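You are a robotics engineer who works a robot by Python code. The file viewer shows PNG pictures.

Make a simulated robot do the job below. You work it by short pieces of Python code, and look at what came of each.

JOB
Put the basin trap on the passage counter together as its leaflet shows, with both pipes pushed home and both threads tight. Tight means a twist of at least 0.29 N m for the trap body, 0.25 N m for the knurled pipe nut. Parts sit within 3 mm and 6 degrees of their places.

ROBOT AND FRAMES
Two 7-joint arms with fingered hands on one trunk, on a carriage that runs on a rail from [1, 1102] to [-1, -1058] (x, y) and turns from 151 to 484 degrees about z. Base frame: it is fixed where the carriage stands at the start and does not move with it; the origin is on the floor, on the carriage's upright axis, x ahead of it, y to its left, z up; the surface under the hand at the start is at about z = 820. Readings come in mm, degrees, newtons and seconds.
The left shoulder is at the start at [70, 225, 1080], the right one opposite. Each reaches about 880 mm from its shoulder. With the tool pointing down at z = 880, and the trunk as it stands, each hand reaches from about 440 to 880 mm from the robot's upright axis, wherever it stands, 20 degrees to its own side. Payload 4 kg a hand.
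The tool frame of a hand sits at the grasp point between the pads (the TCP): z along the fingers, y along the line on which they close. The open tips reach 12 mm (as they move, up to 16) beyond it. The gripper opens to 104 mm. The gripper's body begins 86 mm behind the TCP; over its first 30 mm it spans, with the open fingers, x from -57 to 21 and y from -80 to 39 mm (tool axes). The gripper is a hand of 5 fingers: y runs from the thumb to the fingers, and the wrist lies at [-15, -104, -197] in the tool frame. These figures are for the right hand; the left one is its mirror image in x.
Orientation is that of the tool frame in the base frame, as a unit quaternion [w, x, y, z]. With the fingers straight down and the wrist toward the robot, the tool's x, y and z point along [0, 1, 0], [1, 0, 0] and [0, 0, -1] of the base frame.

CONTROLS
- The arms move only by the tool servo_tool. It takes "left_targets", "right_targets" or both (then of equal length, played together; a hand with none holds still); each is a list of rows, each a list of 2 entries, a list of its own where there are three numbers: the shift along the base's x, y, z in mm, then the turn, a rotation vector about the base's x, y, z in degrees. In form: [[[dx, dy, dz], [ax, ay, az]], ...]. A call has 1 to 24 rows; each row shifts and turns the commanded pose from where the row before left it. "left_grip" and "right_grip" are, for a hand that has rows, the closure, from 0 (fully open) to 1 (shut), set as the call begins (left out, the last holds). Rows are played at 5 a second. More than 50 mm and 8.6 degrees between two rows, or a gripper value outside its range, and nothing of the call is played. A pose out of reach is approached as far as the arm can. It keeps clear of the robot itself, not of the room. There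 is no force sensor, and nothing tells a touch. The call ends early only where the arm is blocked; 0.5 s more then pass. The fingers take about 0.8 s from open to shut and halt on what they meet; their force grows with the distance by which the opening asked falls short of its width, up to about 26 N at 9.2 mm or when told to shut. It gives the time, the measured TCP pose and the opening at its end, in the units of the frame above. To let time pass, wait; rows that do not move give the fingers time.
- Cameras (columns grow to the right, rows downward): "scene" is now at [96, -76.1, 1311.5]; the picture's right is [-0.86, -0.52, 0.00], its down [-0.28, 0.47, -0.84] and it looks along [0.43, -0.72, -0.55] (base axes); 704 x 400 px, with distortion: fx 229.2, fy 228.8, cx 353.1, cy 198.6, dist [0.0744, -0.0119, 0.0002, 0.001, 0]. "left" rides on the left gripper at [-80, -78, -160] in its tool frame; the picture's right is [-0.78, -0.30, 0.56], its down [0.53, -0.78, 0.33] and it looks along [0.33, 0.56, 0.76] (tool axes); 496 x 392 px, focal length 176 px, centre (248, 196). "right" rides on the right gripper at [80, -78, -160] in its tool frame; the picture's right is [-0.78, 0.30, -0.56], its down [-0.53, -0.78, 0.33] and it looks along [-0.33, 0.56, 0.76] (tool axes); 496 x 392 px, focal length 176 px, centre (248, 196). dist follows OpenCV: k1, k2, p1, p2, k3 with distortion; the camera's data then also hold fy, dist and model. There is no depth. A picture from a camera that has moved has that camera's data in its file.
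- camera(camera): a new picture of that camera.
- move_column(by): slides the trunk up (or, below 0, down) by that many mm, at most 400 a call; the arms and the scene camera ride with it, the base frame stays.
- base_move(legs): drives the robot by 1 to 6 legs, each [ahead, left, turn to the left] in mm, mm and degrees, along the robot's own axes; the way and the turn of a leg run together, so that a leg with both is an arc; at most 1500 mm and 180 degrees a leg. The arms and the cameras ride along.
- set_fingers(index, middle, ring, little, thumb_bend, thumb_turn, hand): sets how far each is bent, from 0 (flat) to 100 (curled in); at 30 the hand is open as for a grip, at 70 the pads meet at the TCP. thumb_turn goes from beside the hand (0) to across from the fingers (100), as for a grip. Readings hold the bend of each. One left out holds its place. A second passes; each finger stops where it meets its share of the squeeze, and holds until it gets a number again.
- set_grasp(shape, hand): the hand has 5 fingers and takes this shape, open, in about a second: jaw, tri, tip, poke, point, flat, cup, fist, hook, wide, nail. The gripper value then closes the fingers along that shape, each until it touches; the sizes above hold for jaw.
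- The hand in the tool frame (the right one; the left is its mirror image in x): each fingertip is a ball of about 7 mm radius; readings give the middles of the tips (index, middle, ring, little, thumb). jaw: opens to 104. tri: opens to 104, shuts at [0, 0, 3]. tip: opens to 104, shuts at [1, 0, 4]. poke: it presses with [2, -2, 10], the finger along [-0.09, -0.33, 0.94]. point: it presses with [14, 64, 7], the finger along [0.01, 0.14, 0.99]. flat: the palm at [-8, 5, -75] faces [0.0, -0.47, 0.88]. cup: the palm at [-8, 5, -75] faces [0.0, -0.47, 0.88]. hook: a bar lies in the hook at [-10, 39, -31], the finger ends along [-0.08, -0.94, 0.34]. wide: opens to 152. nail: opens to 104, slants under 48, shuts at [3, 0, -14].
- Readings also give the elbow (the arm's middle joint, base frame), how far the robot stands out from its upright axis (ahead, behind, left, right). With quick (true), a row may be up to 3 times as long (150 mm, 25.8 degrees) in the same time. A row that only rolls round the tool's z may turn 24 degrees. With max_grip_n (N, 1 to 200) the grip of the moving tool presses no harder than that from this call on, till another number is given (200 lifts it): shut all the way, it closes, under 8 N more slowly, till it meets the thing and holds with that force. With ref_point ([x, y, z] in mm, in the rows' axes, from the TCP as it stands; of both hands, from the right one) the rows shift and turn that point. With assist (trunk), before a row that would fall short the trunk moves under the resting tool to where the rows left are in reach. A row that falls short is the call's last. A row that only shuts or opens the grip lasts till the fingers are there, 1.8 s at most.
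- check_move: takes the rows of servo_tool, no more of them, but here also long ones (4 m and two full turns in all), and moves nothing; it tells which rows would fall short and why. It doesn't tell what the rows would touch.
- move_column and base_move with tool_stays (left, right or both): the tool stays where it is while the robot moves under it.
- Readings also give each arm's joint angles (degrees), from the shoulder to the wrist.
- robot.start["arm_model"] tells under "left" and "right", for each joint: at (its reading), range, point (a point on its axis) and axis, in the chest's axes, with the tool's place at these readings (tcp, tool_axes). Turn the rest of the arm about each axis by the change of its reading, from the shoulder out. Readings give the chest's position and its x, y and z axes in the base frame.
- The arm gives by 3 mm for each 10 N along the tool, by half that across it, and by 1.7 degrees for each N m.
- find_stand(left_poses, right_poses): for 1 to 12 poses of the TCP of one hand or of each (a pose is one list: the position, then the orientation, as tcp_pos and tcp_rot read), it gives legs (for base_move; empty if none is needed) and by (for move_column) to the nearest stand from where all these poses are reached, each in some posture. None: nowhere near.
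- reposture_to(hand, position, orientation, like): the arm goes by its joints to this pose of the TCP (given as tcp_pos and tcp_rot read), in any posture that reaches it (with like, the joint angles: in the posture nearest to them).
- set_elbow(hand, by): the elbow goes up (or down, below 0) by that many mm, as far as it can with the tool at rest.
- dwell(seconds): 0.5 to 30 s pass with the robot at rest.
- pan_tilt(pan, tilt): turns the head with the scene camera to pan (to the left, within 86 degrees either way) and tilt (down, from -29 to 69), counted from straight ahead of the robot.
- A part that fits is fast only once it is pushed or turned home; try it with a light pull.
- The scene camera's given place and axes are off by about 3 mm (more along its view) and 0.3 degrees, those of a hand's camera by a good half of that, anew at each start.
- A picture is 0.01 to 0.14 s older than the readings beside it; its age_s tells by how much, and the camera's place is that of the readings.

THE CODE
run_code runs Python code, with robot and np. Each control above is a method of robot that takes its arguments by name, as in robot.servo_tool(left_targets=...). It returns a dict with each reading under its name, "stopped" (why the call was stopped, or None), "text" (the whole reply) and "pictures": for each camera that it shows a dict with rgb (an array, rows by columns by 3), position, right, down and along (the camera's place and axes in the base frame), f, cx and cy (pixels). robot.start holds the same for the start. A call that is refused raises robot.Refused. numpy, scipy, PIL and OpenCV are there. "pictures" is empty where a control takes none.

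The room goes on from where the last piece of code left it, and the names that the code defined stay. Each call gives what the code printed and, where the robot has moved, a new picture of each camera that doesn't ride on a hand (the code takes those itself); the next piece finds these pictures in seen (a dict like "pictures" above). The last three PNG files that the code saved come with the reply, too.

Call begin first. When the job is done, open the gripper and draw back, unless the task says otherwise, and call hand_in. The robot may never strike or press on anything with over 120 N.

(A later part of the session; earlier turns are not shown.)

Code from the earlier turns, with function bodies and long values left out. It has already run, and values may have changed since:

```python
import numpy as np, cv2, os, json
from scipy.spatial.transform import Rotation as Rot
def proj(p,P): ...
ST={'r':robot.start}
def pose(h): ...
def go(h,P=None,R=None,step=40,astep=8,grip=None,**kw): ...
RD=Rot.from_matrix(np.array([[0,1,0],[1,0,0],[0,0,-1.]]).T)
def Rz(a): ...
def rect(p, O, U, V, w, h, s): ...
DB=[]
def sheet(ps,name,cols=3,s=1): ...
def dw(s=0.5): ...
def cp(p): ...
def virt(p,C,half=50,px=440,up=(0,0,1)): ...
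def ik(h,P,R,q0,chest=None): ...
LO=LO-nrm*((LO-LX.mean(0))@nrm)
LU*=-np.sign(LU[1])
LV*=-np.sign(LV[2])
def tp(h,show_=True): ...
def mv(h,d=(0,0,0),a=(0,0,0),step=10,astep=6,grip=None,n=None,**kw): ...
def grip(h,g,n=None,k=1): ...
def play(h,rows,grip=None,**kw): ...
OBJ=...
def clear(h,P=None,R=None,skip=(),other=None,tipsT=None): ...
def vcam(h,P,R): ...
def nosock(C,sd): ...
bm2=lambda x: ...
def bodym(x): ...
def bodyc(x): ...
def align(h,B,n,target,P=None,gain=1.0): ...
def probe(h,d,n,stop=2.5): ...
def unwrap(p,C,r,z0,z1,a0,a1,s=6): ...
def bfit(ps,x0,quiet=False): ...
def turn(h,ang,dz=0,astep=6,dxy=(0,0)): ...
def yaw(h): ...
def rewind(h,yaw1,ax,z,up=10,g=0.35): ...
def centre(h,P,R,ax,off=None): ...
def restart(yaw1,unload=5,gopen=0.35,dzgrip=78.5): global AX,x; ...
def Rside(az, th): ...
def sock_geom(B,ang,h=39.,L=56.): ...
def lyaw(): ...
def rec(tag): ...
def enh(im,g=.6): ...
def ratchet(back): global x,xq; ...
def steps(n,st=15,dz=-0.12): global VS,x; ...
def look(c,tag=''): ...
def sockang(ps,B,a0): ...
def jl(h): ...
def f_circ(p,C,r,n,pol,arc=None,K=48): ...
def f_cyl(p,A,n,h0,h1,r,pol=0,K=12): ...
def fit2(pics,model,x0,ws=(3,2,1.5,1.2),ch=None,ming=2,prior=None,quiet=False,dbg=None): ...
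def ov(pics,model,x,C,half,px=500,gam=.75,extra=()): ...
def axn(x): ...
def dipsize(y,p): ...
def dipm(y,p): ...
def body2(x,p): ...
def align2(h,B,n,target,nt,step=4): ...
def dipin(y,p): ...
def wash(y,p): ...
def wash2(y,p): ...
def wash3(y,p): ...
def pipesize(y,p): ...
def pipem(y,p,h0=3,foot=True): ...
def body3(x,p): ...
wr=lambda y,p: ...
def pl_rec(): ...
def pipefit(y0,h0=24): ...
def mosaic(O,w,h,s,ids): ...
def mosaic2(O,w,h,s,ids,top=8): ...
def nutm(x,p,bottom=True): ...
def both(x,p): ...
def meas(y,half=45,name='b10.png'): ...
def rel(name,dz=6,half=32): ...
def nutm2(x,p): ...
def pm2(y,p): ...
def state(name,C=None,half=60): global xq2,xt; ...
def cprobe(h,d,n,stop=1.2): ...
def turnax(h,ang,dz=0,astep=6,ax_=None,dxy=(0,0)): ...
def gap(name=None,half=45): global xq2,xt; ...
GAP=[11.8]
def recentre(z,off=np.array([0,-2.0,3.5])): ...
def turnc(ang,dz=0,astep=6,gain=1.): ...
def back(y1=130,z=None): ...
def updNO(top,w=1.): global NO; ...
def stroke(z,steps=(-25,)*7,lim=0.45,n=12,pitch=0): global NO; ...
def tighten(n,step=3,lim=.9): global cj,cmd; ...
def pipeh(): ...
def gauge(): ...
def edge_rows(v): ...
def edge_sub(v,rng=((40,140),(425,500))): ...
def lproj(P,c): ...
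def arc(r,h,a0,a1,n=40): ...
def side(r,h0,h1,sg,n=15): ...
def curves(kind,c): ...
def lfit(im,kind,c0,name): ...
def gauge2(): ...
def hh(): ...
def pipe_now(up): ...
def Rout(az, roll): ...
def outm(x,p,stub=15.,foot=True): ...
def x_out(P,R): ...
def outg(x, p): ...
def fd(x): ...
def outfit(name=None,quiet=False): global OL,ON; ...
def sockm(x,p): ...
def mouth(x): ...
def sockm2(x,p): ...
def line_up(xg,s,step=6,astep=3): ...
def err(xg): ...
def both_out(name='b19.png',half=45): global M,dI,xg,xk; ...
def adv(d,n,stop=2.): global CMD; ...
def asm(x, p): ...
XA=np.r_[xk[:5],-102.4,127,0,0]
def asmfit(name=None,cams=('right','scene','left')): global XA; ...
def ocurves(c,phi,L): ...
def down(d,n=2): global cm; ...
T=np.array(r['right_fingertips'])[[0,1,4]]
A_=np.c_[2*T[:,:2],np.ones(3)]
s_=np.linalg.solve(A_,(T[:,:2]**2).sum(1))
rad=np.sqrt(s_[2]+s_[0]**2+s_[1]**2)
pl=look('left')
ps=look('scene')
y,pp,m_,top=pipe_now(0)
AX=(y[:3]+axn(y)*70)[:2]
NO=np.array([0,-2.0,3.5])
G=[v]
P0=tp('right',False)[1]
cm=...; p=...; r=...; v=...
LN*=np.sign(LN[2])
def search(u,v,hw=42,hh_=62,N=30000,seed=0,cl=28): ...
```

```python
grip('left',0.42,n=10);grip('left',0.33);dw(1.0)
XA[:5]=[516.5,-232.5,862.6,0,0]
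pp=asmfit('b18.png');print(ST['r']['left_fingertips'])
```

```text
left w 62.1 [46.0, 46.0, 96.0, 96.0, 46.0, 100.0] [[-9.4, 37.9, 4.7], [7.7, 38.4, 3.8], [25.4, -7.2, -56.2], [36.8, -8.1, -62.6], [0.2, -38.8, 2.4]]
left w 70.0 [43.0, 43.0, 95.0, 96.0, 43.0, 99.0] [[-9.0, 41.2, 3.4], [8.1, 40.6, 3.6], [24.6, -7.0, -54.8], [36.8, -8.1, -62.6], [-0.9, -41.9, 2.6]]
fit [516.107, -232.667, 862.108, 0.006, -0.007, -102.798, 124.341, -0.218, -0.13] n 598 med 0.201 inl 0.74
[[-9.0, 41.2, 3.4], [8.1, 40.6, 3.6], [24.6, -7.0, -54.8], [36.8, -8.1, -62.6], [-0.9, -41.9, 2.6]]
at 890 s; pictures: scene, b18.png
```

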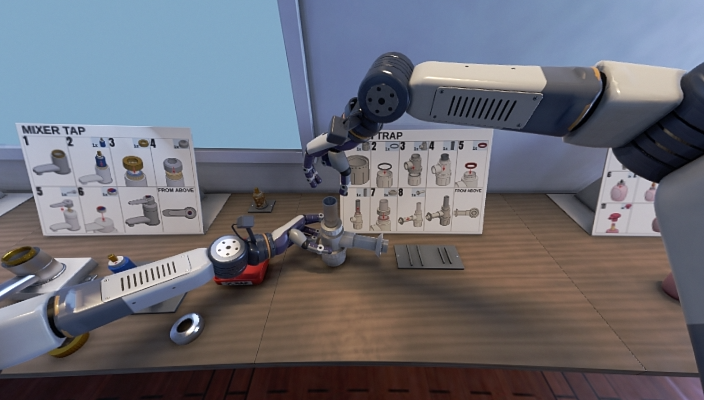

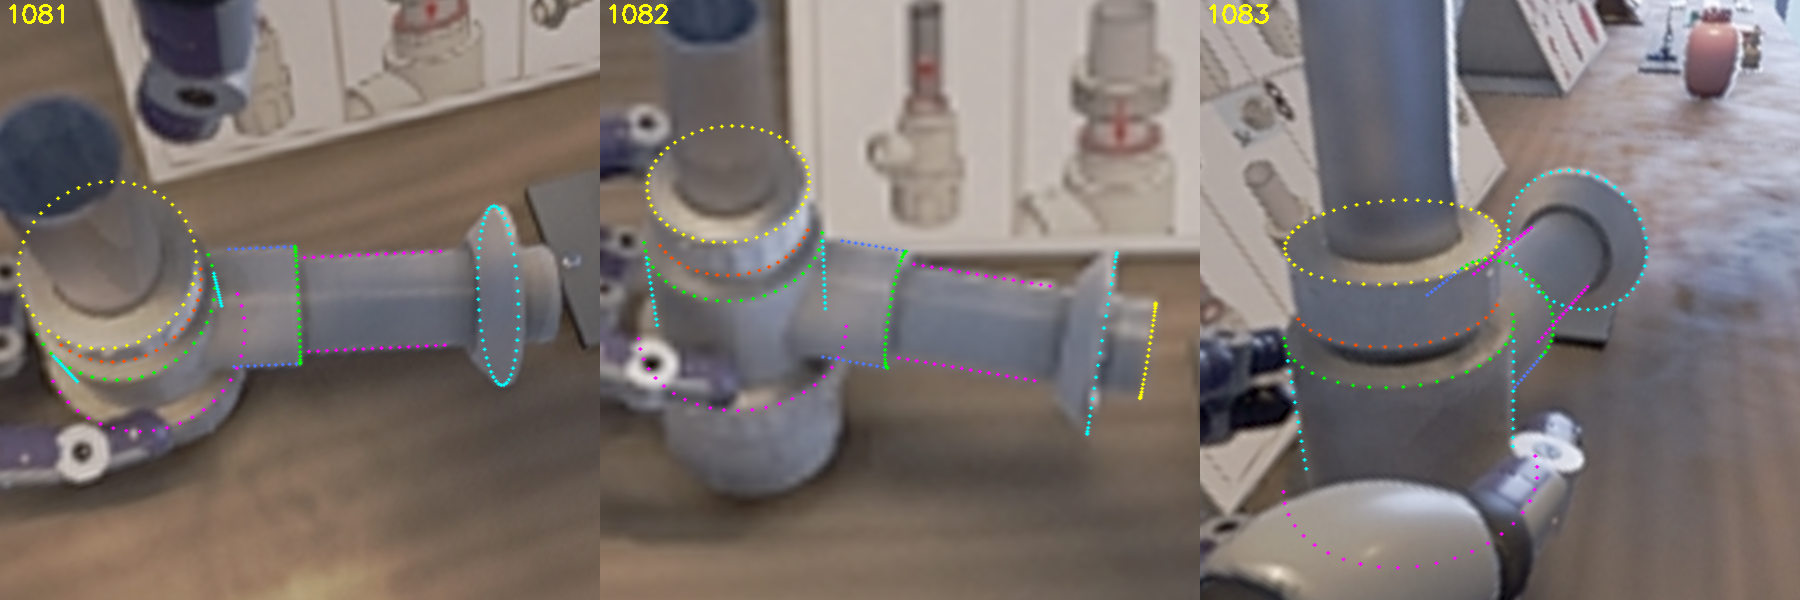

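```python
grip('left',1.0,n=10,k=1);grip('left',1.0,n=22,k=1)
xq2=XA[:5].copy()
y,pp,m_,top=pipe_now(0)
AX=(y[:3]+axn(y)*70)[:2];NO=np.array([0,-2.0,3.5]);print(AX,top)
recentre(1040,NO)
mv('right',[0,0,-34],step=8)
recentre(1003,NO)
grip('right',0.62,n=8);grip('right',1.0,n=8,k=1);grip('right',1.0,n=15,k=1)
mv('right',[0,0,28],step=4)
def pipe_out(up):
    top=gap()
    p,P_,R_=tp('right',False);ps=look('scene');pl=look('left')
    y0=np.r_[top-axn(xq2)*(GAP[0]+13.8-up),xq2[3:]]
    def m(y,p):
        B=np.array(y[:3]);n=axn(y)
        F=[f_cyl(p,B,n,max(2,28-up),(70 if p['cam']=='left' else 50),15.85,K=20)]
        if up>21:F+=[f_circ(p,B,15.85,n,0,(.2,1))]
        if p['cam']=='right': F+=[f_circ(p,B+n*89.3,13.8,n,1)]
        if p['cam']=='left': F+=[f_circ(p,B+n*89.3,15.85,n,0,(.5,1))]
        return F
    y=fit2([p,ps,pl],m,y0,ws=(3,2,1.5,1.2),prior=[1,1,5,.05,.05],quiet=True)
    print('pipe foot',y.round(3).tolist(),'rel nut top',y[:3]-top);return y,(p,ps,pl),m,top
y,pp,m_,top=pipe_out(28)
sheet(ov(pp,m_,y,top+[0,0,25],55,px=600),'b18.png')
```

```text
left w 52.1 [51.0, 51.0, 97.0, 98.0, 50.0, 100.0] [[-9.4, 31.8, 4.0], [9.0, 32.6, 3.8], [25.2, -6.6, -57.0], [36.1, -7.7, -65.1], [0.1, -36.3, 3.2]]
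left w 47.1 [52.0, 52.0, 100.0, 100.0, 54.0, 100.0] [[-7.9, 30.0, 4.3], [8.9, 31.9, 4.0], [25.5, -5.6, -62.3], [35.7, -7.0, -69.7], [0.4, -35.0, 3.0]]
body [516.044, -232.096, 862.484, 0.001, -0.003] nut top over neck 6.28 at [ 516.15 -232.35  951.86]
pipe foot [ 516.53 -232.79  931.69   -0.      0.  ] axis at foot [ 516.13 -232.29] top over nut 69.12
[ 516.5  -232.53] [ 516.15 -232.35  951.86]
right t 894.4 pos [ 517.2 -230.2 1038.8] x [-0.867, 0.499, -0.007] y [0.499, 0.867, -0.002] z [0.005, -0.005, -1.0] w 51.3 J [110.0, 23.7, -96.9, 99.0, 97.6, -53.0, 17.4]
right t 895.8 pos [ 517.3 -231.2 1006. ] x [-0.867, 0.499, -0.007] y [0.499, 0.867, -0.002] z [0.005, -0.005, -1.0] w 51.3 J [107.8, 23.7, -99.7, 100.5, 93.8, -49.5, 19.3]
right t 896.3 pos [ 516.8 -231.2 1002.6] x [-0.867, 0.499, -0.003] y [0.499, 0.867, -0.003] z [0.001, -0.004, -1.0] w 51.3 J [107.5, 23.9, -99.9, 100.8, 93.4, -49.2, 19.4]
right w 39.4 [55.0, 55.0, 95.0, 96.0, 55.0, 100.0] [[8.8, 26.7, 3.4], [-9.4, 26.6, 4.1], [-25.1, -7.3, -54.9], [-36.8, -8.6, -60.9], [0.3, -27.0, 3.8]]
right w 26.5 [60.0, 60.0, 96.0, 97.0, 59.0, 100.0] [[8.0, 19.4, 4.4], [-8.6, 20.2, 4.3], [-25.1, -7.3, -57.5], [-35.4, -8.2, -63.0], [-0.3, -20.9, 2.8]]
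right w 25.6 [61.0, 61.0, 100.0, 100.0, 60.0, 100.0] [[8.9, 18.3, 4.4], [-9.4, 18.9, 3.8], [-25.1, -7.1, -63.7], [-35.7, -7.4, -67.7], [0.6, -20.4, 3.5]]
right t 901.0 pos [ 516.1 -231.7 1030. ] x [-0.867, 0.499, -0.009] y [0.499, 0.867, -0.002] z [0.007, -0.006, -1.0] w 25.5 J [109.2, 23.9, -97.4, 99.6, 96.4, -52.2, 17.9]
body [516.105, -232.358, 862.603, -0.001, 0.001] nut top over neck 6.23 at [ 516.05 -232.25  951.94]
pipe foot [516.854, -232.644, 959.477, 0.006, 0.007] rel nut top [ 0.8  -0.4   7.54]
at 901 s; pictures: scene, b18.png
```

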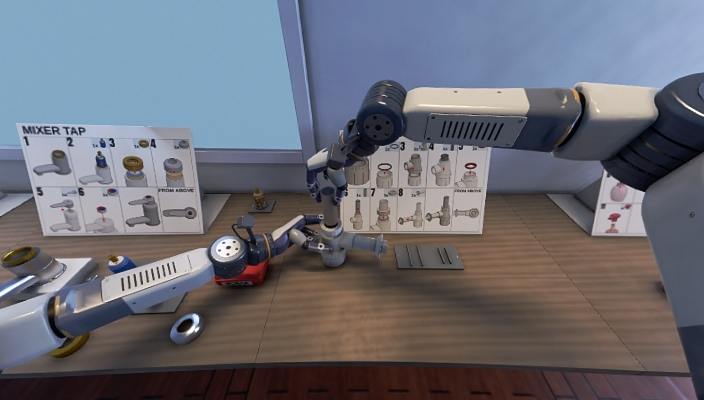

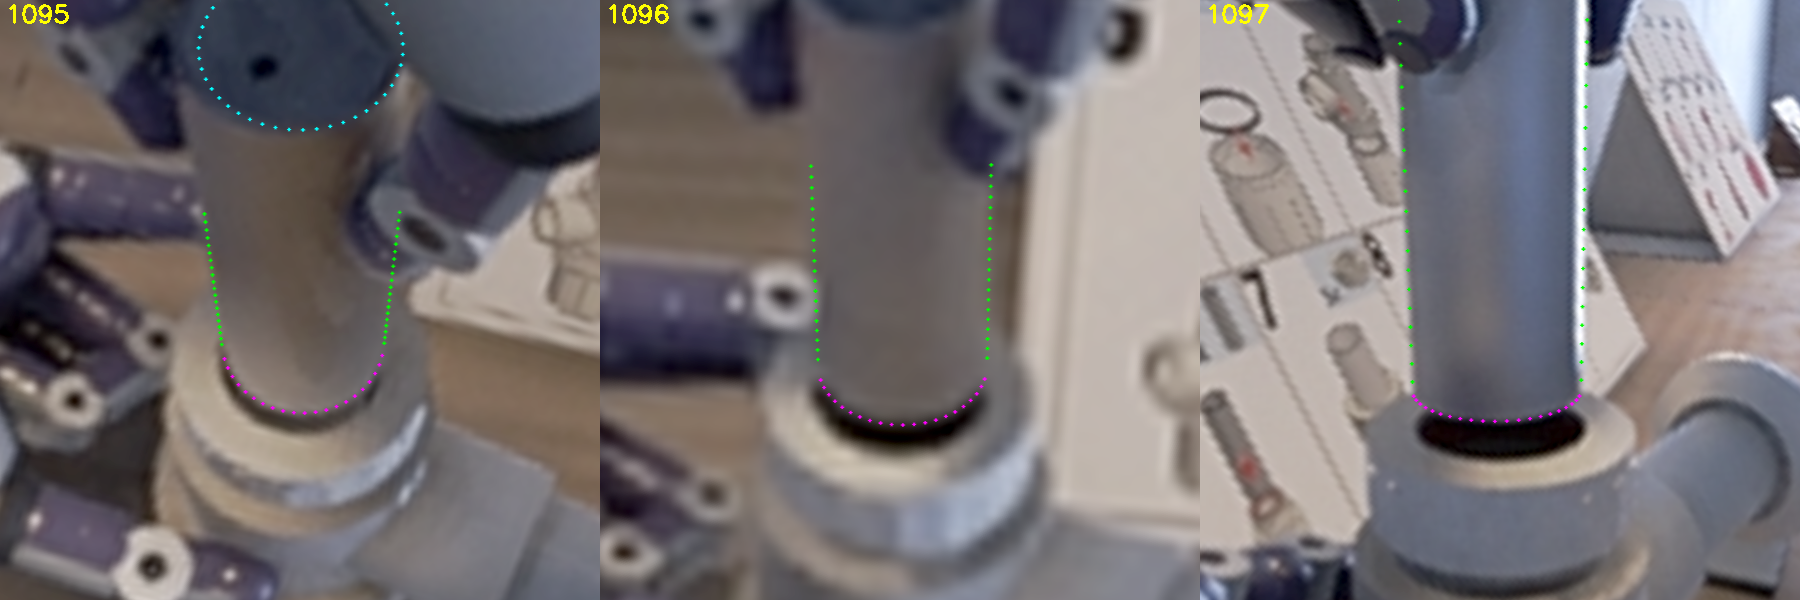

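```python
mv('right',[-0.6,0.3,-4],n=2)
lag=cprobe('right',[0,0,-2],14,stop=1.6)
y,pp,m_,top=pipe_out(max(0,pose('right')[0][2]-1002))
sheet(ov(pp,m_,y,top+[0,0,25],55,px=600),'b18.png')
```

```text
right t 901.8 pos [ 518.2 -232.9 1024.8] x [-0.867, 0.499, -0.009] y [0.499, 0.867, -0.002] z [0.007, -0.006, -1.0] w 25.5 J [109.6, 23.8, -98.7, 99.9, 96.5, -51.0, 18.0]
1 [ 517.35 -230.62 1024.95] read [ 516.3 -232.  1025.1] lag 0.7 [0.003, -0.006, -1.0] 25.5
2 [ 516.78 -230.88 1022.97] read [ 517.2 -230.6 1021.8] lag 0.7 [0.004, -0.005, -1.0] 25.5
3 [ 516.95 -230.97 1020.74] read [ 516.5 -232.2 1020. ] lag 0.5 [0.003, -0.005, -1.0] 25.5
4 [ 516.61 -230.91 1018.78] read [ 515.5 -231.8 1018.1] lag 0.5 [0.004, -0.005, -1.0] 25.5
5 [ 516.59 -230.65 1016.77] read [ 517.3 -231.9 1017.3] lag 0.5 [0.005, -0.005, -1.0] 24.7
6 [ 516.46 -230.9  1014.7 ] read [ 517.2 -232.3 1012.9] lag 0.4 [0.005, -0.004, -1.0] 24.5
7 [ 516.56 -230.84 1012.7 ] read [ 516.2 -231.7 1011.8] lag 0.4 [0.004, -0.004, -1.0] 24.5
8 [ 516.56 -230.5  1010.25] read [ 515.9 -231.8 1010. ] lag -0.0 [0.006, -0.006, -1.0] 24.5
9 [ 516.31 -230.77 1008.87] read [ 516.9 -231.  1007.7] lag 0.6 [0.005, -0.004, -1.0] 24.5
10 [ 516.95 -230.74 1006.23] read [ 517.6 -233.  1005.7] lag -0.1 [0.006, -0.005, -1.0] 24.5
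11 [ 517.43 -230.94 1004.39] read [ 515.6 -231.9 1003.9] lag 0.1 [0.003, -0.004, -1.0] 24.5
12 [ 516.81 -230.74 1002.54] read [ 516.6 -231.9 1000.5] lag 0.3 [0.005, -0.004, -1.0] 24.5
13 [ 516.61 -230.79 1002.27] read [ 516.4 -231.9 1000.2] lag 2.0 [0.006, -0.003, -1.0] 24.5
body [515.96, -232.171, 862.426, 0.0, -0.0] nut top over neck 6.32 at [ 515.96 -232.2   951.84]
pipe foot [515.734, -232.028, 932.243, 0.005, 0.017] rel nut top [ -0.23   0.17 -19.6 ]
at 908 s; pictures: scene, b18.png
```

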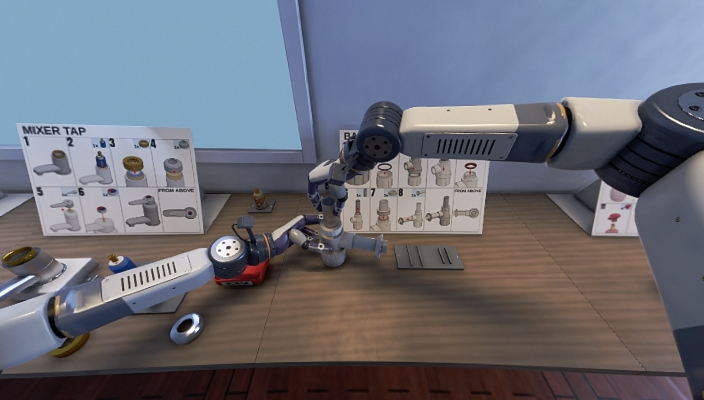

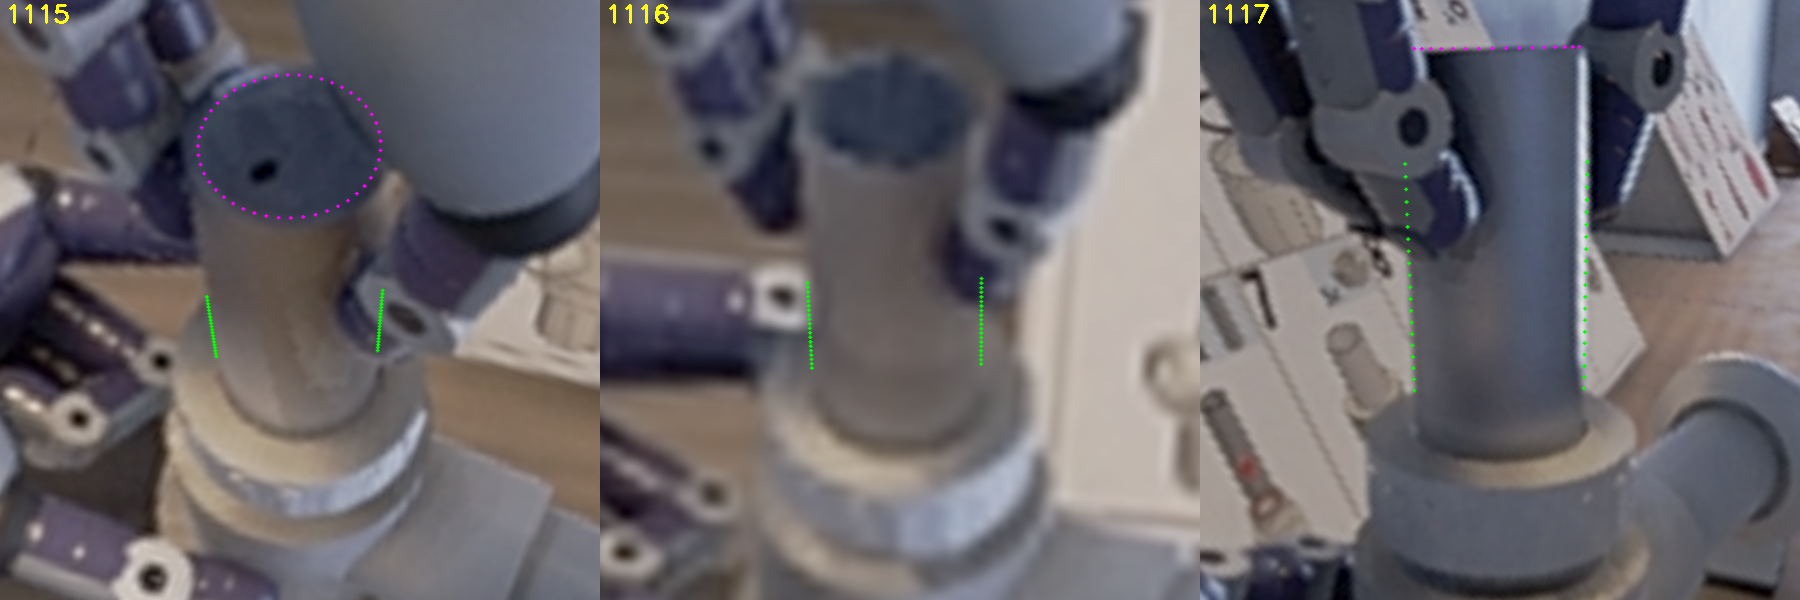

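```python
grip('right',1.0,n=24,k=1)
mv('right',[0,-0.6,-5.5],n=3);dw(0.7)
print(edge_sub(gauge()),tp('right',False)[1])
mv('right',[0,0,2.5],n=1)
AX=top[:2].copy();NO=np.array([0,-1.5,3.5]);l0=(lyaw()+jl('left'))/2
def twist(a,n):
    for i in range(n):
        turnc(a,astep=4,gain=.7);g_=l0-(lyaw()+jl('left'))/2;print('      left give',round(g_,2),edge_sub(gauge()))
        if abs(g_)>0.5: return True
    return False
c_=twist(-8,2)
if not c_: c_=twist(-22,4)
print(c_)
```

```text
right w 23.0 [62.0, 62.0, 100.0, 100.0, 60.0, 100.0] [[7.7, 18.3, 4.1], [-9.2, 17.7, 3.5], [-24.3, -3.6, -65.8], [-36.8, -4.9, -69.6], [0.6, -19.6, 3.5]]
right t 909.7 pos [ 516.5 -231.3 1000.5] x [-0.867, 0.499, -0.008] y [0.499, 0.867, 0.002] z [0.008, -0.002, -1.0] w 22.3 J [107.3, 24.0, -100.1, 101.0, 92.8, -48.8, 19.7]
[18.47, 93.65] [ 516.88 -230.69 1000.91]
right t 910.9 pos [ 516.7 -231.4 1000.7] x [-0.867, 0.499, -0.006] y [0.499, 0.867, -0.0] z [0.005, -0.003, -1.0] w 22.0 J [107.3, 24.0, -100.0, 101.0, 92.9, -49.0, 19.7]
   axis [ 515.72 -232.02] z 1001.0 turned -7.84 -7.9 of -8 yaw 52.2 lyaw -5.3 -5.24 w 21.7 tips [8.1, 17.7, 2.8] [-0.7, -20.5, 2.5]
      left give 0.01 [18.47, 93.53]
   axis [ 515.44 -231.88] z 1001.7 turned -8.06 -8.09 of -8 yaw 44.1 lyaw -5.24 -5.24 w 21.7 tips [8.1, 17.7, 2.8] [-0.7, -20.5, 2.5]
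      left give -0.01 [18.4, 93.46]
   axis [ 516.43 -232.49] z 1001.0 turned -22.13 -22.08 of -22 yaw 22.0 lyaw -5.24 -5.26 w 21.7 tips [8.1, 17.7, 2.8] [0.2, -21.2, 2.5]
      left give -0.0 [18.39, 93.35]
   axis [ 516.06 -232.87] z 1001.5 turned -21.95 -22.02 of -22 yaw 0.0 lyaw -5.24 -5.25 w 21.7 tips [8.1, 17.7, 2.8] [0.2, -21.2, 2.5]
      left give -0.01 [18.4, 93.29]
   axis [ 515.77 -232.46] z 1000.9 turned -22.01 -22.02 of -22 yaw -22.0 lyaw -5.43 -5.28 w 21.9 tips [8.1, 17.7, 2.8] [1.0, -20.2, 2.4]
      left give 0.1 [18.37, 93.26]
   axis [ 515.89 -232.83] z 1000.9 turned -22.03 -21.98 of -22 yaw -44.0 lyaw -5.43 -5.37 w 21.9 tips [8.1, 17.7, 2.8] [1.0, -20.2, 2.4]
      left give 0.15 [16.82, 93.12]
False
at 919 s; pictures: scene
```

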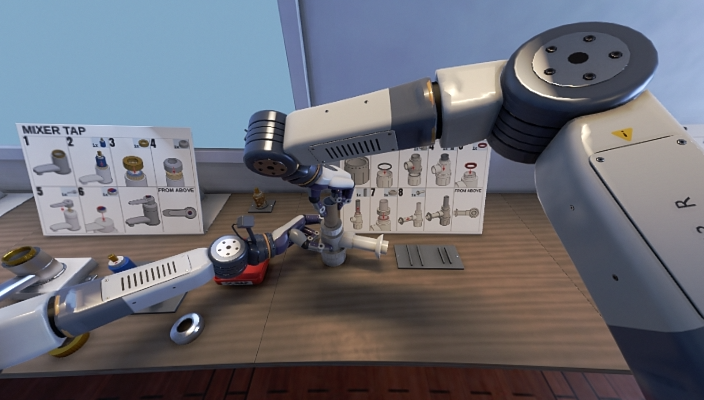

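```python
for s_ in range(2):
    mv('right',[0,0,4.5],n=2)
    grip('right',0.5,n=12)
    tot=100-yaw('right')
    for i in range(3): turnc(tot/3,astep=8)
    recentre(1002.5,NO)
    grip('right',1.0,n=8,k=1);grip('right',1.0,n=22,k=1)
    mv('right',[0,0,-4.8],n=2)
    l0=(lyaw()+jl('left'))/2
    c_=twist(-24,6)
    if c_: break
print(c_)
```

```text
right t 919.8 pos [ 519.  -234.3 1002.5] x [0.696, 0.718, -0.009] y [0.718, -0.696, -0.004] z [-0.009, -0.004, -1.0] w 21.5 J [113.2, -1.7, -103.7, 88.1, 85.7, -101.3, 128.4]
right w 52.2 [50.0, 50.0, 96.0, 96.0, 50.0, 100.0] [[8.9, 33.4, 4.1], [-9.0, 34.5, 4.0], [-24.9, -6.2, -57.3], [-37.1, -7.7, -62.2], [0.9, -34.0, 3.1]]
   axis [ 515.53 -232.8 ] z 1002.3 turned 48.12 48.15 of 48.03328751607011 yaw 4.1 lyaw -5.3 -5.25 w 52.1 tips [8.9, 33.4, 4.1] [0.9, -34.0, 3.1]
   axis [ 516.96 -230.75] z 1002.4 turned 47.9 47.77 of 48.03328751607011 yaw 51.8 lyaw -5.3 -5.27 w 52.1 tips [8.9, 33.4, 4.1] [0.9, -34.0, 3.1]
   axis [ 515.11 -231.49] z 1002.2 turned 48.36 48.39 of 48.03328751607011 yaw 100.2 lyaw -5.3 -5.21 w 52.1 tips [8.9, 33.4, 4.1] [0.9, -34.0, 3.1]
right t 927.3 pos [ 516.1 -232.9 1001.7] x [-0.984, -0.175, -0.01] y [-0.175, 0.985, 0.001] z [0.01, 0.003, -1.0] w 52.1 J [93.9, 20.3, -83.8, 84.9, 114.6, -67.5, -38.4]
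right w 26.0 [62.0, 61.0, 96.0, 97.0, 58.0, 100.0] [[8.0, 16.8, 3.8], [-9.6, 18.4, 4.1], [-24.7, -7.0, -56.1], [-36.0, -8.2, -64.1], [0.5, -22.2, 3.2]]
right w 22.7 [63.0, 62.0, 100.0, 100.0, 59.0, 100.0] [[9.7, 16.0, 4.1], [-9.3, 18.0, 3.8], [-24.4, -7.3, -63.8], [-36.4, -7.3, -68.4], [-1.1, -21.5, 2.4]]
right t 930.4 pos [ 515.  -232.8 1000.3] x [-0.984, -0.175, -0.012] y [-0.175, 0.985, 0.003] z [0.012, 0.005, -1.0] w 19.8 J [93.7, 20.3, -83.7, 84.9, 114.4, -67.3, -38.4]
   axis [ 515.85 -232.29] z 1000.7 turned -24.01 -23.99 of -24 yaw 76.1 lyaw -5.25 -5.31 w 19.7 tips [9.1, 16.6, 5.0] [-0.7, -22.5, 3.9]
      left give 0.04 [18.25, 93.18]
   axis [ 516.05 -232.19] z 1000.8 turned -24.08 -24.03 of -24 yaw 52.1 lyaw -5.25 -5.29 w 20.3 tips [8.7, 15.4, 4.2] [0.4, -21.9, 3.7]
      left give 0.03 [18.39, 93.17]
   axis [ 516.6  -232.08] z 1001.0 turned -23.98 -23.83 of -24 yaw 28.3 lyaw -5.25 -5.23 w 20.3 tips [8.7, 15.4, 4.2] [0.4, -21.9, 3.7]
      left give 0.0 [18.39, 93.16]
   axis [ 515.35 -232.27] z 1000.9 turned -23.75 -23.95 of -24 yaw 4.3 lyaw -5.25 -5.37 w 20.3 tips [8.7, 15.4, 4.2] [0.4, -21.9, 3.7]
      left give 0.07 [18.22, 93.27]
   axis [ 516.06 -233.1 ] z 1000.9 turned -24.48 -24.41 of -24 yaw -20.1 lyaw -5.25 -5.27 w 20.3 tips [8.7, 15.4, 4.2] [0.4, -21.9, 3.7]
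      left give 0.02 [18.38, 93.05]
   axis [ 516.22 -232.66] z 1000.3 turned -23.73 -23.63 of -24 yaw -43.7 lyaw -5.3 -5.3 w 20.0 tips [10.7, 14.7, 4.0] [0.4, -21.2, 3.0]
      left give 0.06 [18.99, 93.34]
right t 940.9 pos [ 516.2 -233.8 1001.1] x [0.694, 0.72, -0.008] y [0.72, -0.694, -0.001] z [-0.007, -0.005, -1.0] w 20.0 J [112.7, -1.6, -102.9, 88.1, 85.2, -102.0, 128.3]
right w 52.6 [49.0, 50.0, 95.0, 97.0, 50.0, 100.0] [[8.3, 32.8, 4.1], [-9.7, 33.5, 3.9], [-25.4, -6.7, -56.0], [-36.0, -8.1, -63.0], [-0.6, -34.3, 3.1]]
   axis [ 516.45 -231.96] z 1002.5 turned 48.19 48.16 of 47.98310561266572 yaw 4.2 lyaw -5.21 -5.22 w 52.6 tips [8.3, 32.8, 4.1] [-0.6, -34.3, 3.1]
   axis [ 515.2 -232.3] z 1001.9 turned 48.01 47.72 of 47.98310561266572 yaw 51.9 lyaw -5.21 -5.12 w 52.6 tips [8.3, 32.8, 4.1] [-0.6, -34.3, 3.1]
   axis [ 515.48 -231.41] z 1002.3 turned 47.96 48.05 of 47.98310561266572 yaw 100.0 lyaw -5.3 -5.16 w 52.6 tips [8.3, 32.8, 4.1] [-0.6, -34.3, 3.1]
right t 948.2 pos [ 516.7 -232.3 1001.4] x [-0.984, -0.175, -0.006] y [-0.175, 0.985, 0.001] z [0.006, 0.003, -1.0] w 52.6 J [93.2, 20.2, -83.3, 84.7, 114.1, -67.8, -38.3]
right w 24.3 [62.0, 63.0, 97.0, 98.0, 57.0, 100.0] [[9.3, 17.1, 4.4], [-9.5, 17.1, 3.7], [-24.8, -7.0, -57.7], [-35.8, -8.6, -64.3], [-0.3, -24.3, 3.1]]
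right w 21.2 [62.0, 64.0, 100.0, 100.0, 58.0, 100.0] [[8.9, 15.6, 4.9], [-9.9, 15.0, 3.1], [-24.7, -6.1, -64.3], [-36.1, -7.1, -68.9], [-0.8, -23.0, 3.1]]
right t 951.7 pos [ 515.8 -231.3 1001.2] x [-0.985, -0.171, -0.01] y [-0.171, 0.985, 0.005] z [0.009, 0.007, -1.0] w 20.0 J [93.0, 20.2, -83.2, 84.8, 113.8, -67.5, -38.2]
   axis [ 516.68 -232.12] z 1001.5 turned -23.91 -23.77 of -24 yaw 76.1 lyaw -5.3 -5.25 w 18.7 tips [8.4, 16.2, 4.3] [0.8, -22.8, 3.0]
      left give 0.04 [18.33, 93.5]
   axis [ 516.34 -231.87] z 1001.3 turned -23.95 -24.02 of -24 yaw 52.1 lyaw -5.3 -5.27 w 18.6 tips [8.4, 16.2, 4.3] [0.0, -22.4, 3.0]
      left give 0.04 [18.27, 93.5]
   axis [ 516.53 -232.4 ] z 1001.2 turned -24.03 -23.93 of -24 yaw 28.2 lyaw -5.3 -5.22 w 18.5 tips [9.1, 14.5, 3.7] [-1.1, -22.9, 2.3]
      left give 0.02 [18.29, 93.55]
   axis [ 516.25 -232.83] z 1000.8 turned -24.3 -24.34 of -24 yaw 3.8 lyaw -5.3 -5.24 w 17.9 tips [9.1, 14.5, 3.7] [-1.1, -22.9, 2.3]
      left give 0.03 [18.27, 93.48]
   axis [ 515.96 -232.94] z 1001.2 turned -23.7 -23.6 of -24 yaw -19.8 lyaw -5.38 -5.31 w 18.7 tips [7.1, 15.9, 3.5] [-0.5, -22.9, 3.7]
      left give 0.1 [18.14, 93.49]
   axis [ 515.45 -233.1 ] z 1000.7 turned -24.03 -24.05 of -24 yaw -43.8 lyaw -5.38 -5.25 w 18.1 tips [10.2, 14.6, 3.8] [-2.8, -23.5, 3.3]
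      left give 0.07 [11.34, 93.49]
False
at 961 s; pictures: scene
```

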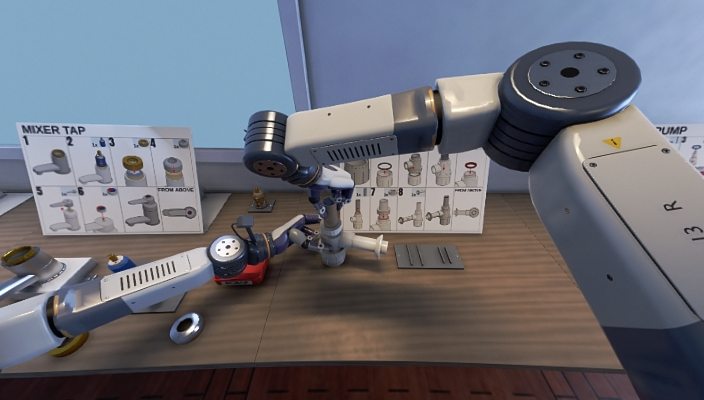

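```python
mv('right',[0,0,-2.5],n=2);dw(0.5)
mv('right',[0,0,5.5],n=2)
grip('right',0.5,n=12);grip('right',0.35)
mv('right',[0,0,62],step=8)
go('right',None,Rz(10)*RD,astep=8)
go('right',[517,-231,1066],Rz(60)*RD,astep=8)
print(edge_sub(gauge()))
grip('left',0.42,n=10);grip('left',0.19)
P,R=pose('left')
mv('left',-R.apply([0,0,55]),step=6)
dw(1.0)
pp=asmfit();xq2=XA[:5].copy()
y,pq,m_,top=pipe_now(0)
sheet(ov(pp,asm,XA,XA[:3]+[-10,-45,60],125,px=600),'b18.png');print(clear('left'),clear('right'))
```

```text
right t 961.8 pos [ 516.7 -234.5  998.9] x [0.696, 0.718, 0.0] y [0.718, -0.696, 0.0] z [0.0, 0.0, -1.0] w 18.1 J [112.6, -1.5, -103.2, 88.5, 84.8, -101.7, 128.8]
right t 963.3 pos [ 517.1 -234.5 1001. ] x [0.694, 0.72, -0.005] y [0.72, -0.694, 0.002] z [-0.002, -0.005, -1.0] w 17.6 J [112.7, -1.5, -103.0, 88.3, 85.0, -101.9, 128.5]
right w 52.4 [50.0, 50.0, 96.0, 96.0, 50.0, 100.0] [[7.9, 33.6, 4.1], [-10.0, 33.1, 3.9], [-25.5, -6.6, -55.6], [-36.9, -8.2, -61.9], [1.1, -34.8, 2.9]]
right w 66.4 [44.0, 44.0, 95.0, 96.0, 46.0, 100.0] [[8.7, 41.6, 3.9], [-9.3, 41.3, 3.7], [-25.5, -6.6, -55.6], [-36.9, -8.2, -61.9], [-0.3, -40.8, 3.6]]
right t 967.8 pos [ 516.9 -233.4 1062.4] x [0.696, 0.718, -0.006] y [0.718, -0.696, -0.0] z [-0.005, -0.004, -1.0] w 66.5 J [120.1, -1.8, -102.1, 84.9, 91.3, -102.9, 123.5]
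right t 969.5 pos [ 516.8 -233.4 1062.3] x [-0.18, 0.984, -0.001] y [0.984, 0.18, -0.002] z [-0.001, -0.002, -1.0] w 66.5 J [116.5, 15.3, -96.8, 102.6, 78.5, -76.9, 80.1]
right t 971.5 pos [ 516.  -231.4 1064.4] x [-0.865, 0.502, -0.001] y [0.502, 0.865, 0.002] z [0.002, 0.001, -1.0] w 66.5 J [106.5, 23.8, -87.9, 97.5, 95.8, -60.7, 17.1]
[18.47, 93.54]
left w 62.9 [46.0, 47.0, 97.0, 97.0, 45.0, 100.0] [[-8.9, 38.3, 3.7], [8.7, 37.0, 3.8], [25.0, -7.5, -58.0], [36.4, -8.1, -63.1], [0.6, -38.7, 3.1]]
left w 85.9 [37.0, 38.0, 95.0, 96.0, 37.0, 99.0] [[-8.7, 49.0, 3.5], [8.7, 49.0, 3.9], [24.9, -7.8, -54.9], [35.9, -7.4, -61.7], [0.4, -50.9, 2.9]]
left t 975.8 pos [ 523.6 -175.2  916.5] x [0.023, 0.258, -0.966] y [0.996, -0.092, -0.001] z [-0.089, -0.962, -0.259] w 86.0 J [42.4, 62.0, -62.5, 108.6, 138.4, -14.5, 5.2]
fit [514.651, -232.531, 862.316, 0.008, -0.0, -105.014, 125.787, -0.977, -1.164] n 615 med 0.209 inl 0.74
body [514.706, -232.112, 862.832, 0.008, -0.003] nut top over neck 5.8 at [ 515.37 -232.34  951.73]
pipe foot [ 517.02 -232.05  933.19   -0.03   -0.01] axis at foot [ 515.23 -232.29] top over nut 70.75
{'trap': 28, 'tray2': 41, 'tray1': 47, 'tray3': 55} {'trap': 31, 'hand': 124, 'out1': 128, 'out3': 131}
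at 977 s; pictures: scene, b18.png
```

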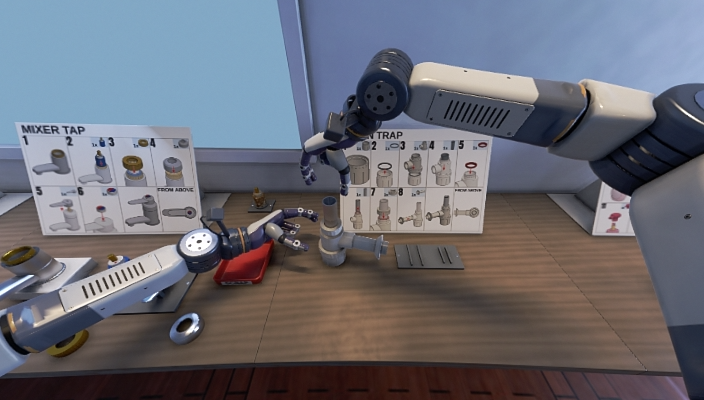

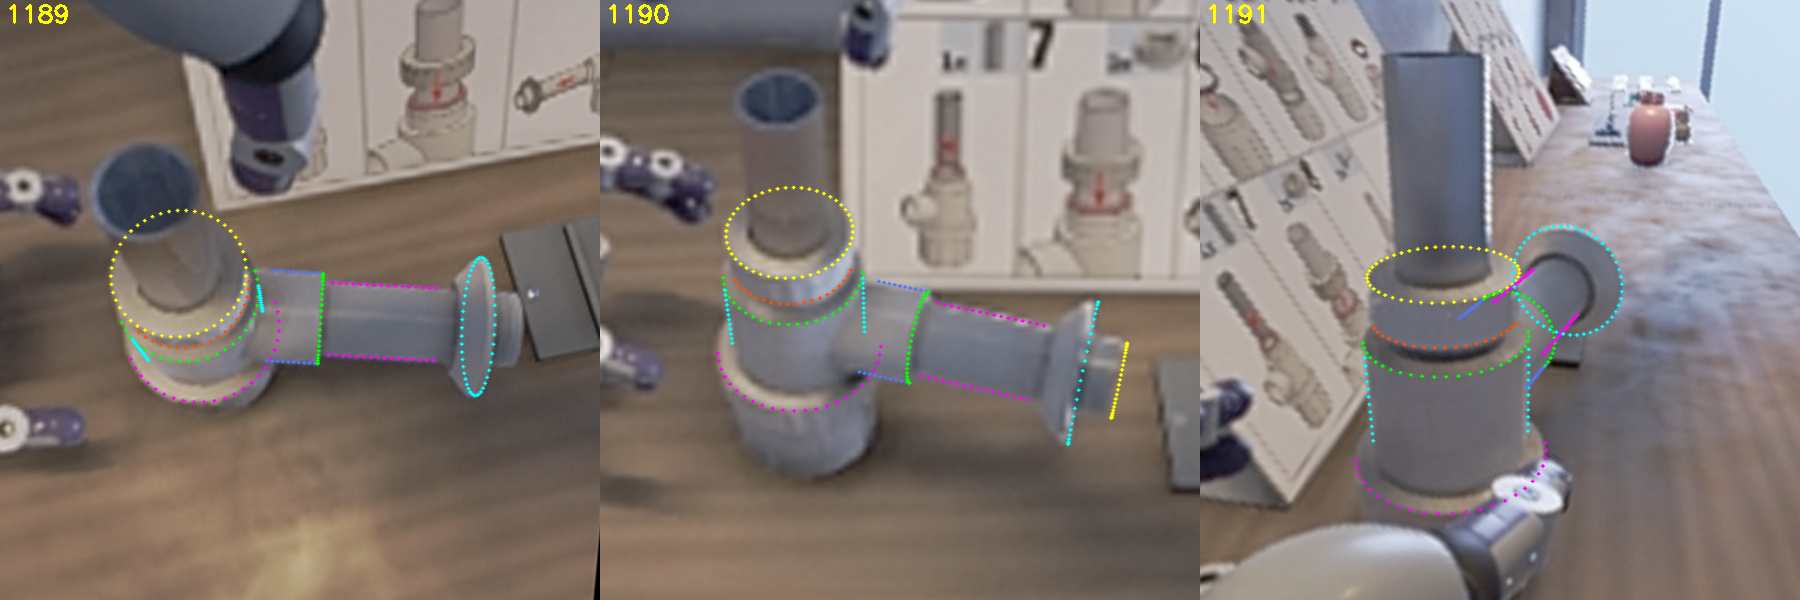

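```python
print(ST['r']['left_elbow'])
mv('left',[-10,15,110],step=15)
go('right',[470,-330,1075],Rz(30)*RD,step=20)
pp1=[look('right'),look('scene'),look('left')]
go('right',[520,-300,1075],Rz(20)*RD,step=20)
pp2=[look('right'),look('scene')]
x1=fit2(pp1+pp2,asm,XA,ws=(2,1.5,1.2),prior=[3,3,1,.03,.03,2,3,2,2])
sheet(ov(pp1+pp2[:1],asm,x1,x1[:3]+[-12,-52,55],105,px=600),'b18.png',cols=2)
```

```text
[200.0, 231.9, 1007.5]
left t 978.8 pos [ 514.7 -160.5 1028. ] x [0.022, 0.263, -0.965] y [0.996, -0.092, -0.002] z [-0.09, -0.96, -0.264] w 86.0 J [65.0, 71.3, -73.3, 117.0, 132.1, -15.5, 26.9]
right t 980.5 pos [ 470.4 -329.1 1077.4] x [-0.498, 0.867, 0.005] y [0.867, 0.498, 0.004] z [0.001, 0.006, -1.0] w 66.5 J [116.7, 38.6, -92.0, 119.4, 85.5, -69.6, 56.0]
right t 981.6 pos [ 518.9 -300.7 1073.4] x [-0.348, 0.938, 0.0] y [0.938, 0.348, -0.003] z [-0.003, -0.0, -1.0] w 66.5 J [115.5, 29.2, -94.0, 108.3, 81.6, -72.6, 62.9]
fit [514.88, -232.557, 863.337, 0.003, -0.001, -105.129, 124.472, -0.539, -0.734] n 1055 med 0.172 inl 0.78
at 982 s; pictures: scene, b18.png
```

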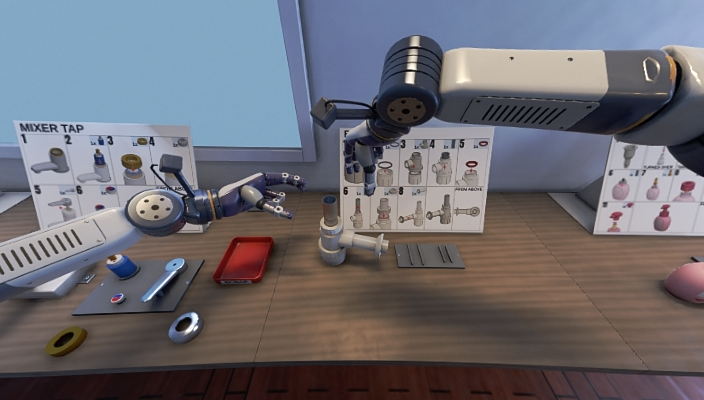

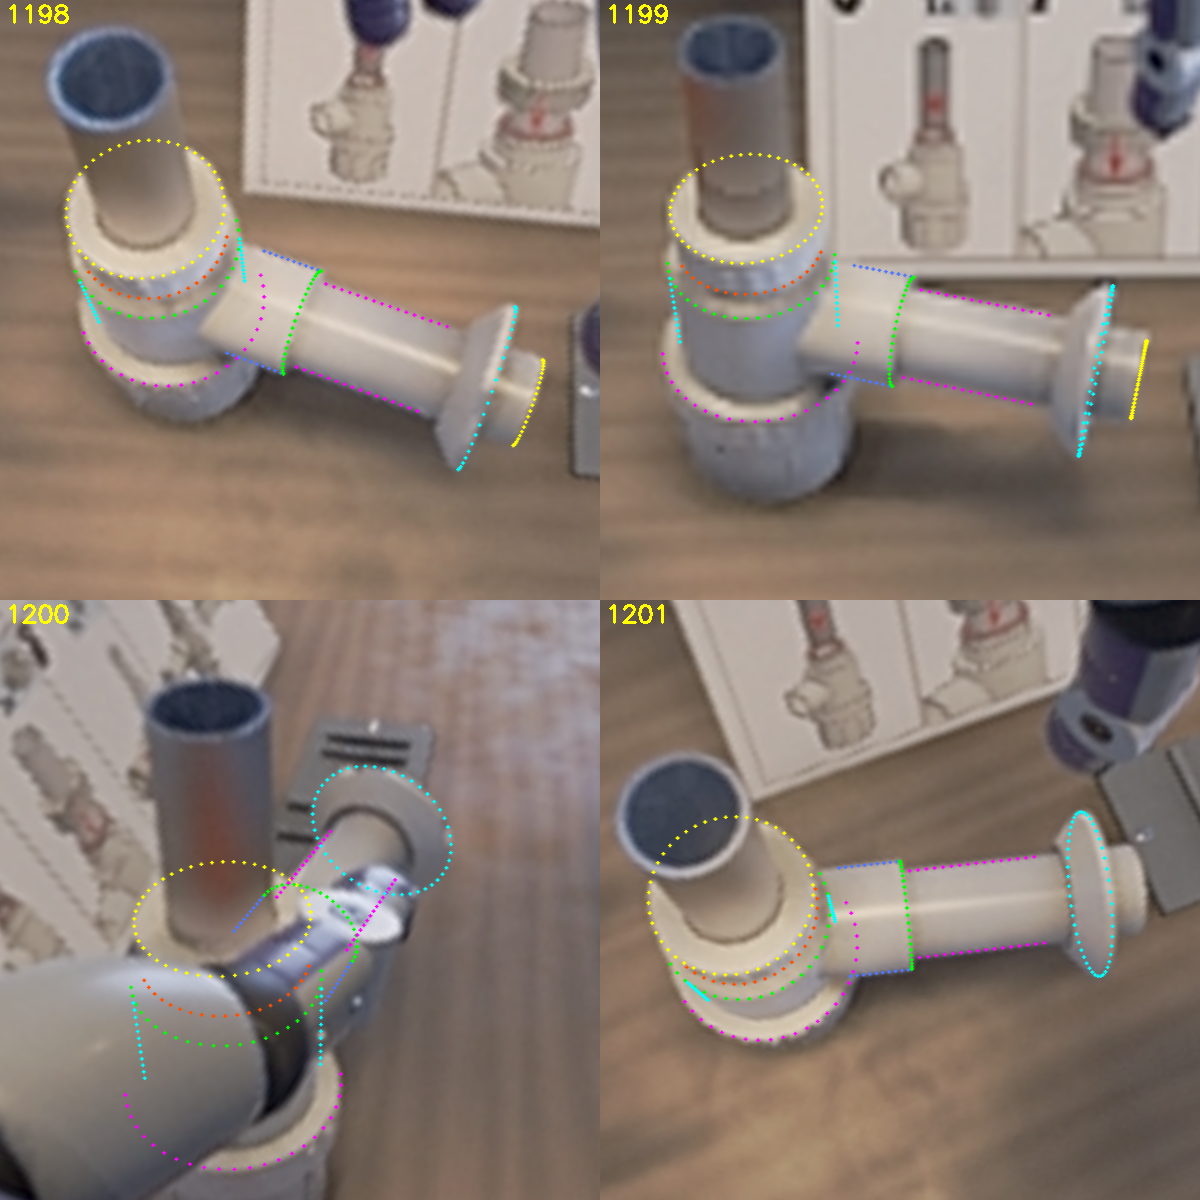

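```python
go('right',[450,-480,1110],Rz(45)*RD,step=25)
mv('left',[-50,60,70],step=20)
dw(3.0)
ps=look('scene');print(clear('left'),clear('right'))
old=[i for i in range(0,60) if DB[i]['cam']=='scene'];print(old,[cp(i)['position'].round(0) for i in old[:8]])
def topdown(p): 
    return rect(cp(p),np.array([720,450,822.]),np.array([0,-1.,0]),np.array([-1.,0,0]),1550,460,1.1)
sheet([topdown(old[1]),topdown(old[3]),topdown(ps)],'b20.png',cols=1)
sheet([virt(ps,[505,-280,915],130,700)],'b21.png',cols=1)
```

```text
right t 983.8 pos [ 451.9 -481.1 1109.3] x [-0.707, 0.707, -0.005] y [0.707, 0.707, 0.009] z [0.01, 0.002, -1.0] w 66.5 J [115.9, 65.0, -85.1, 118.9, 105.5, -72.4, 13.4]
left t 985.5 pos [ 465.3 -101.3 1098.2] x [0.024, 0.259, -0.966] y [0.996, -0.095, -0.0] z [-0.092, -0.961, -0.26] w 86.0 J [67.3, 86.4, -64.3, 123.4, 143.3, -25.6, 26.4]
{'trap': 103, 'tray1': 214, 'tray2': 214, 'tray0': 216} {'out3': 172, 'trap': 187, 'out2': 202, 'leaflet': 215}
[9, 22, 25, 30, 39, 50, 59] [array([ 133., -451., 1295.]), array([ 133., -233., 1296.]), array([ 133., -383., 1345.]), array([ 133., -383., 1346.]), array([ 133., -382., 1346.]), array([ 133., -282., 1349.]), array([ 133., -282., 1345.])]
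at 988 s; pictures: scene, b20.png, b21.png
```

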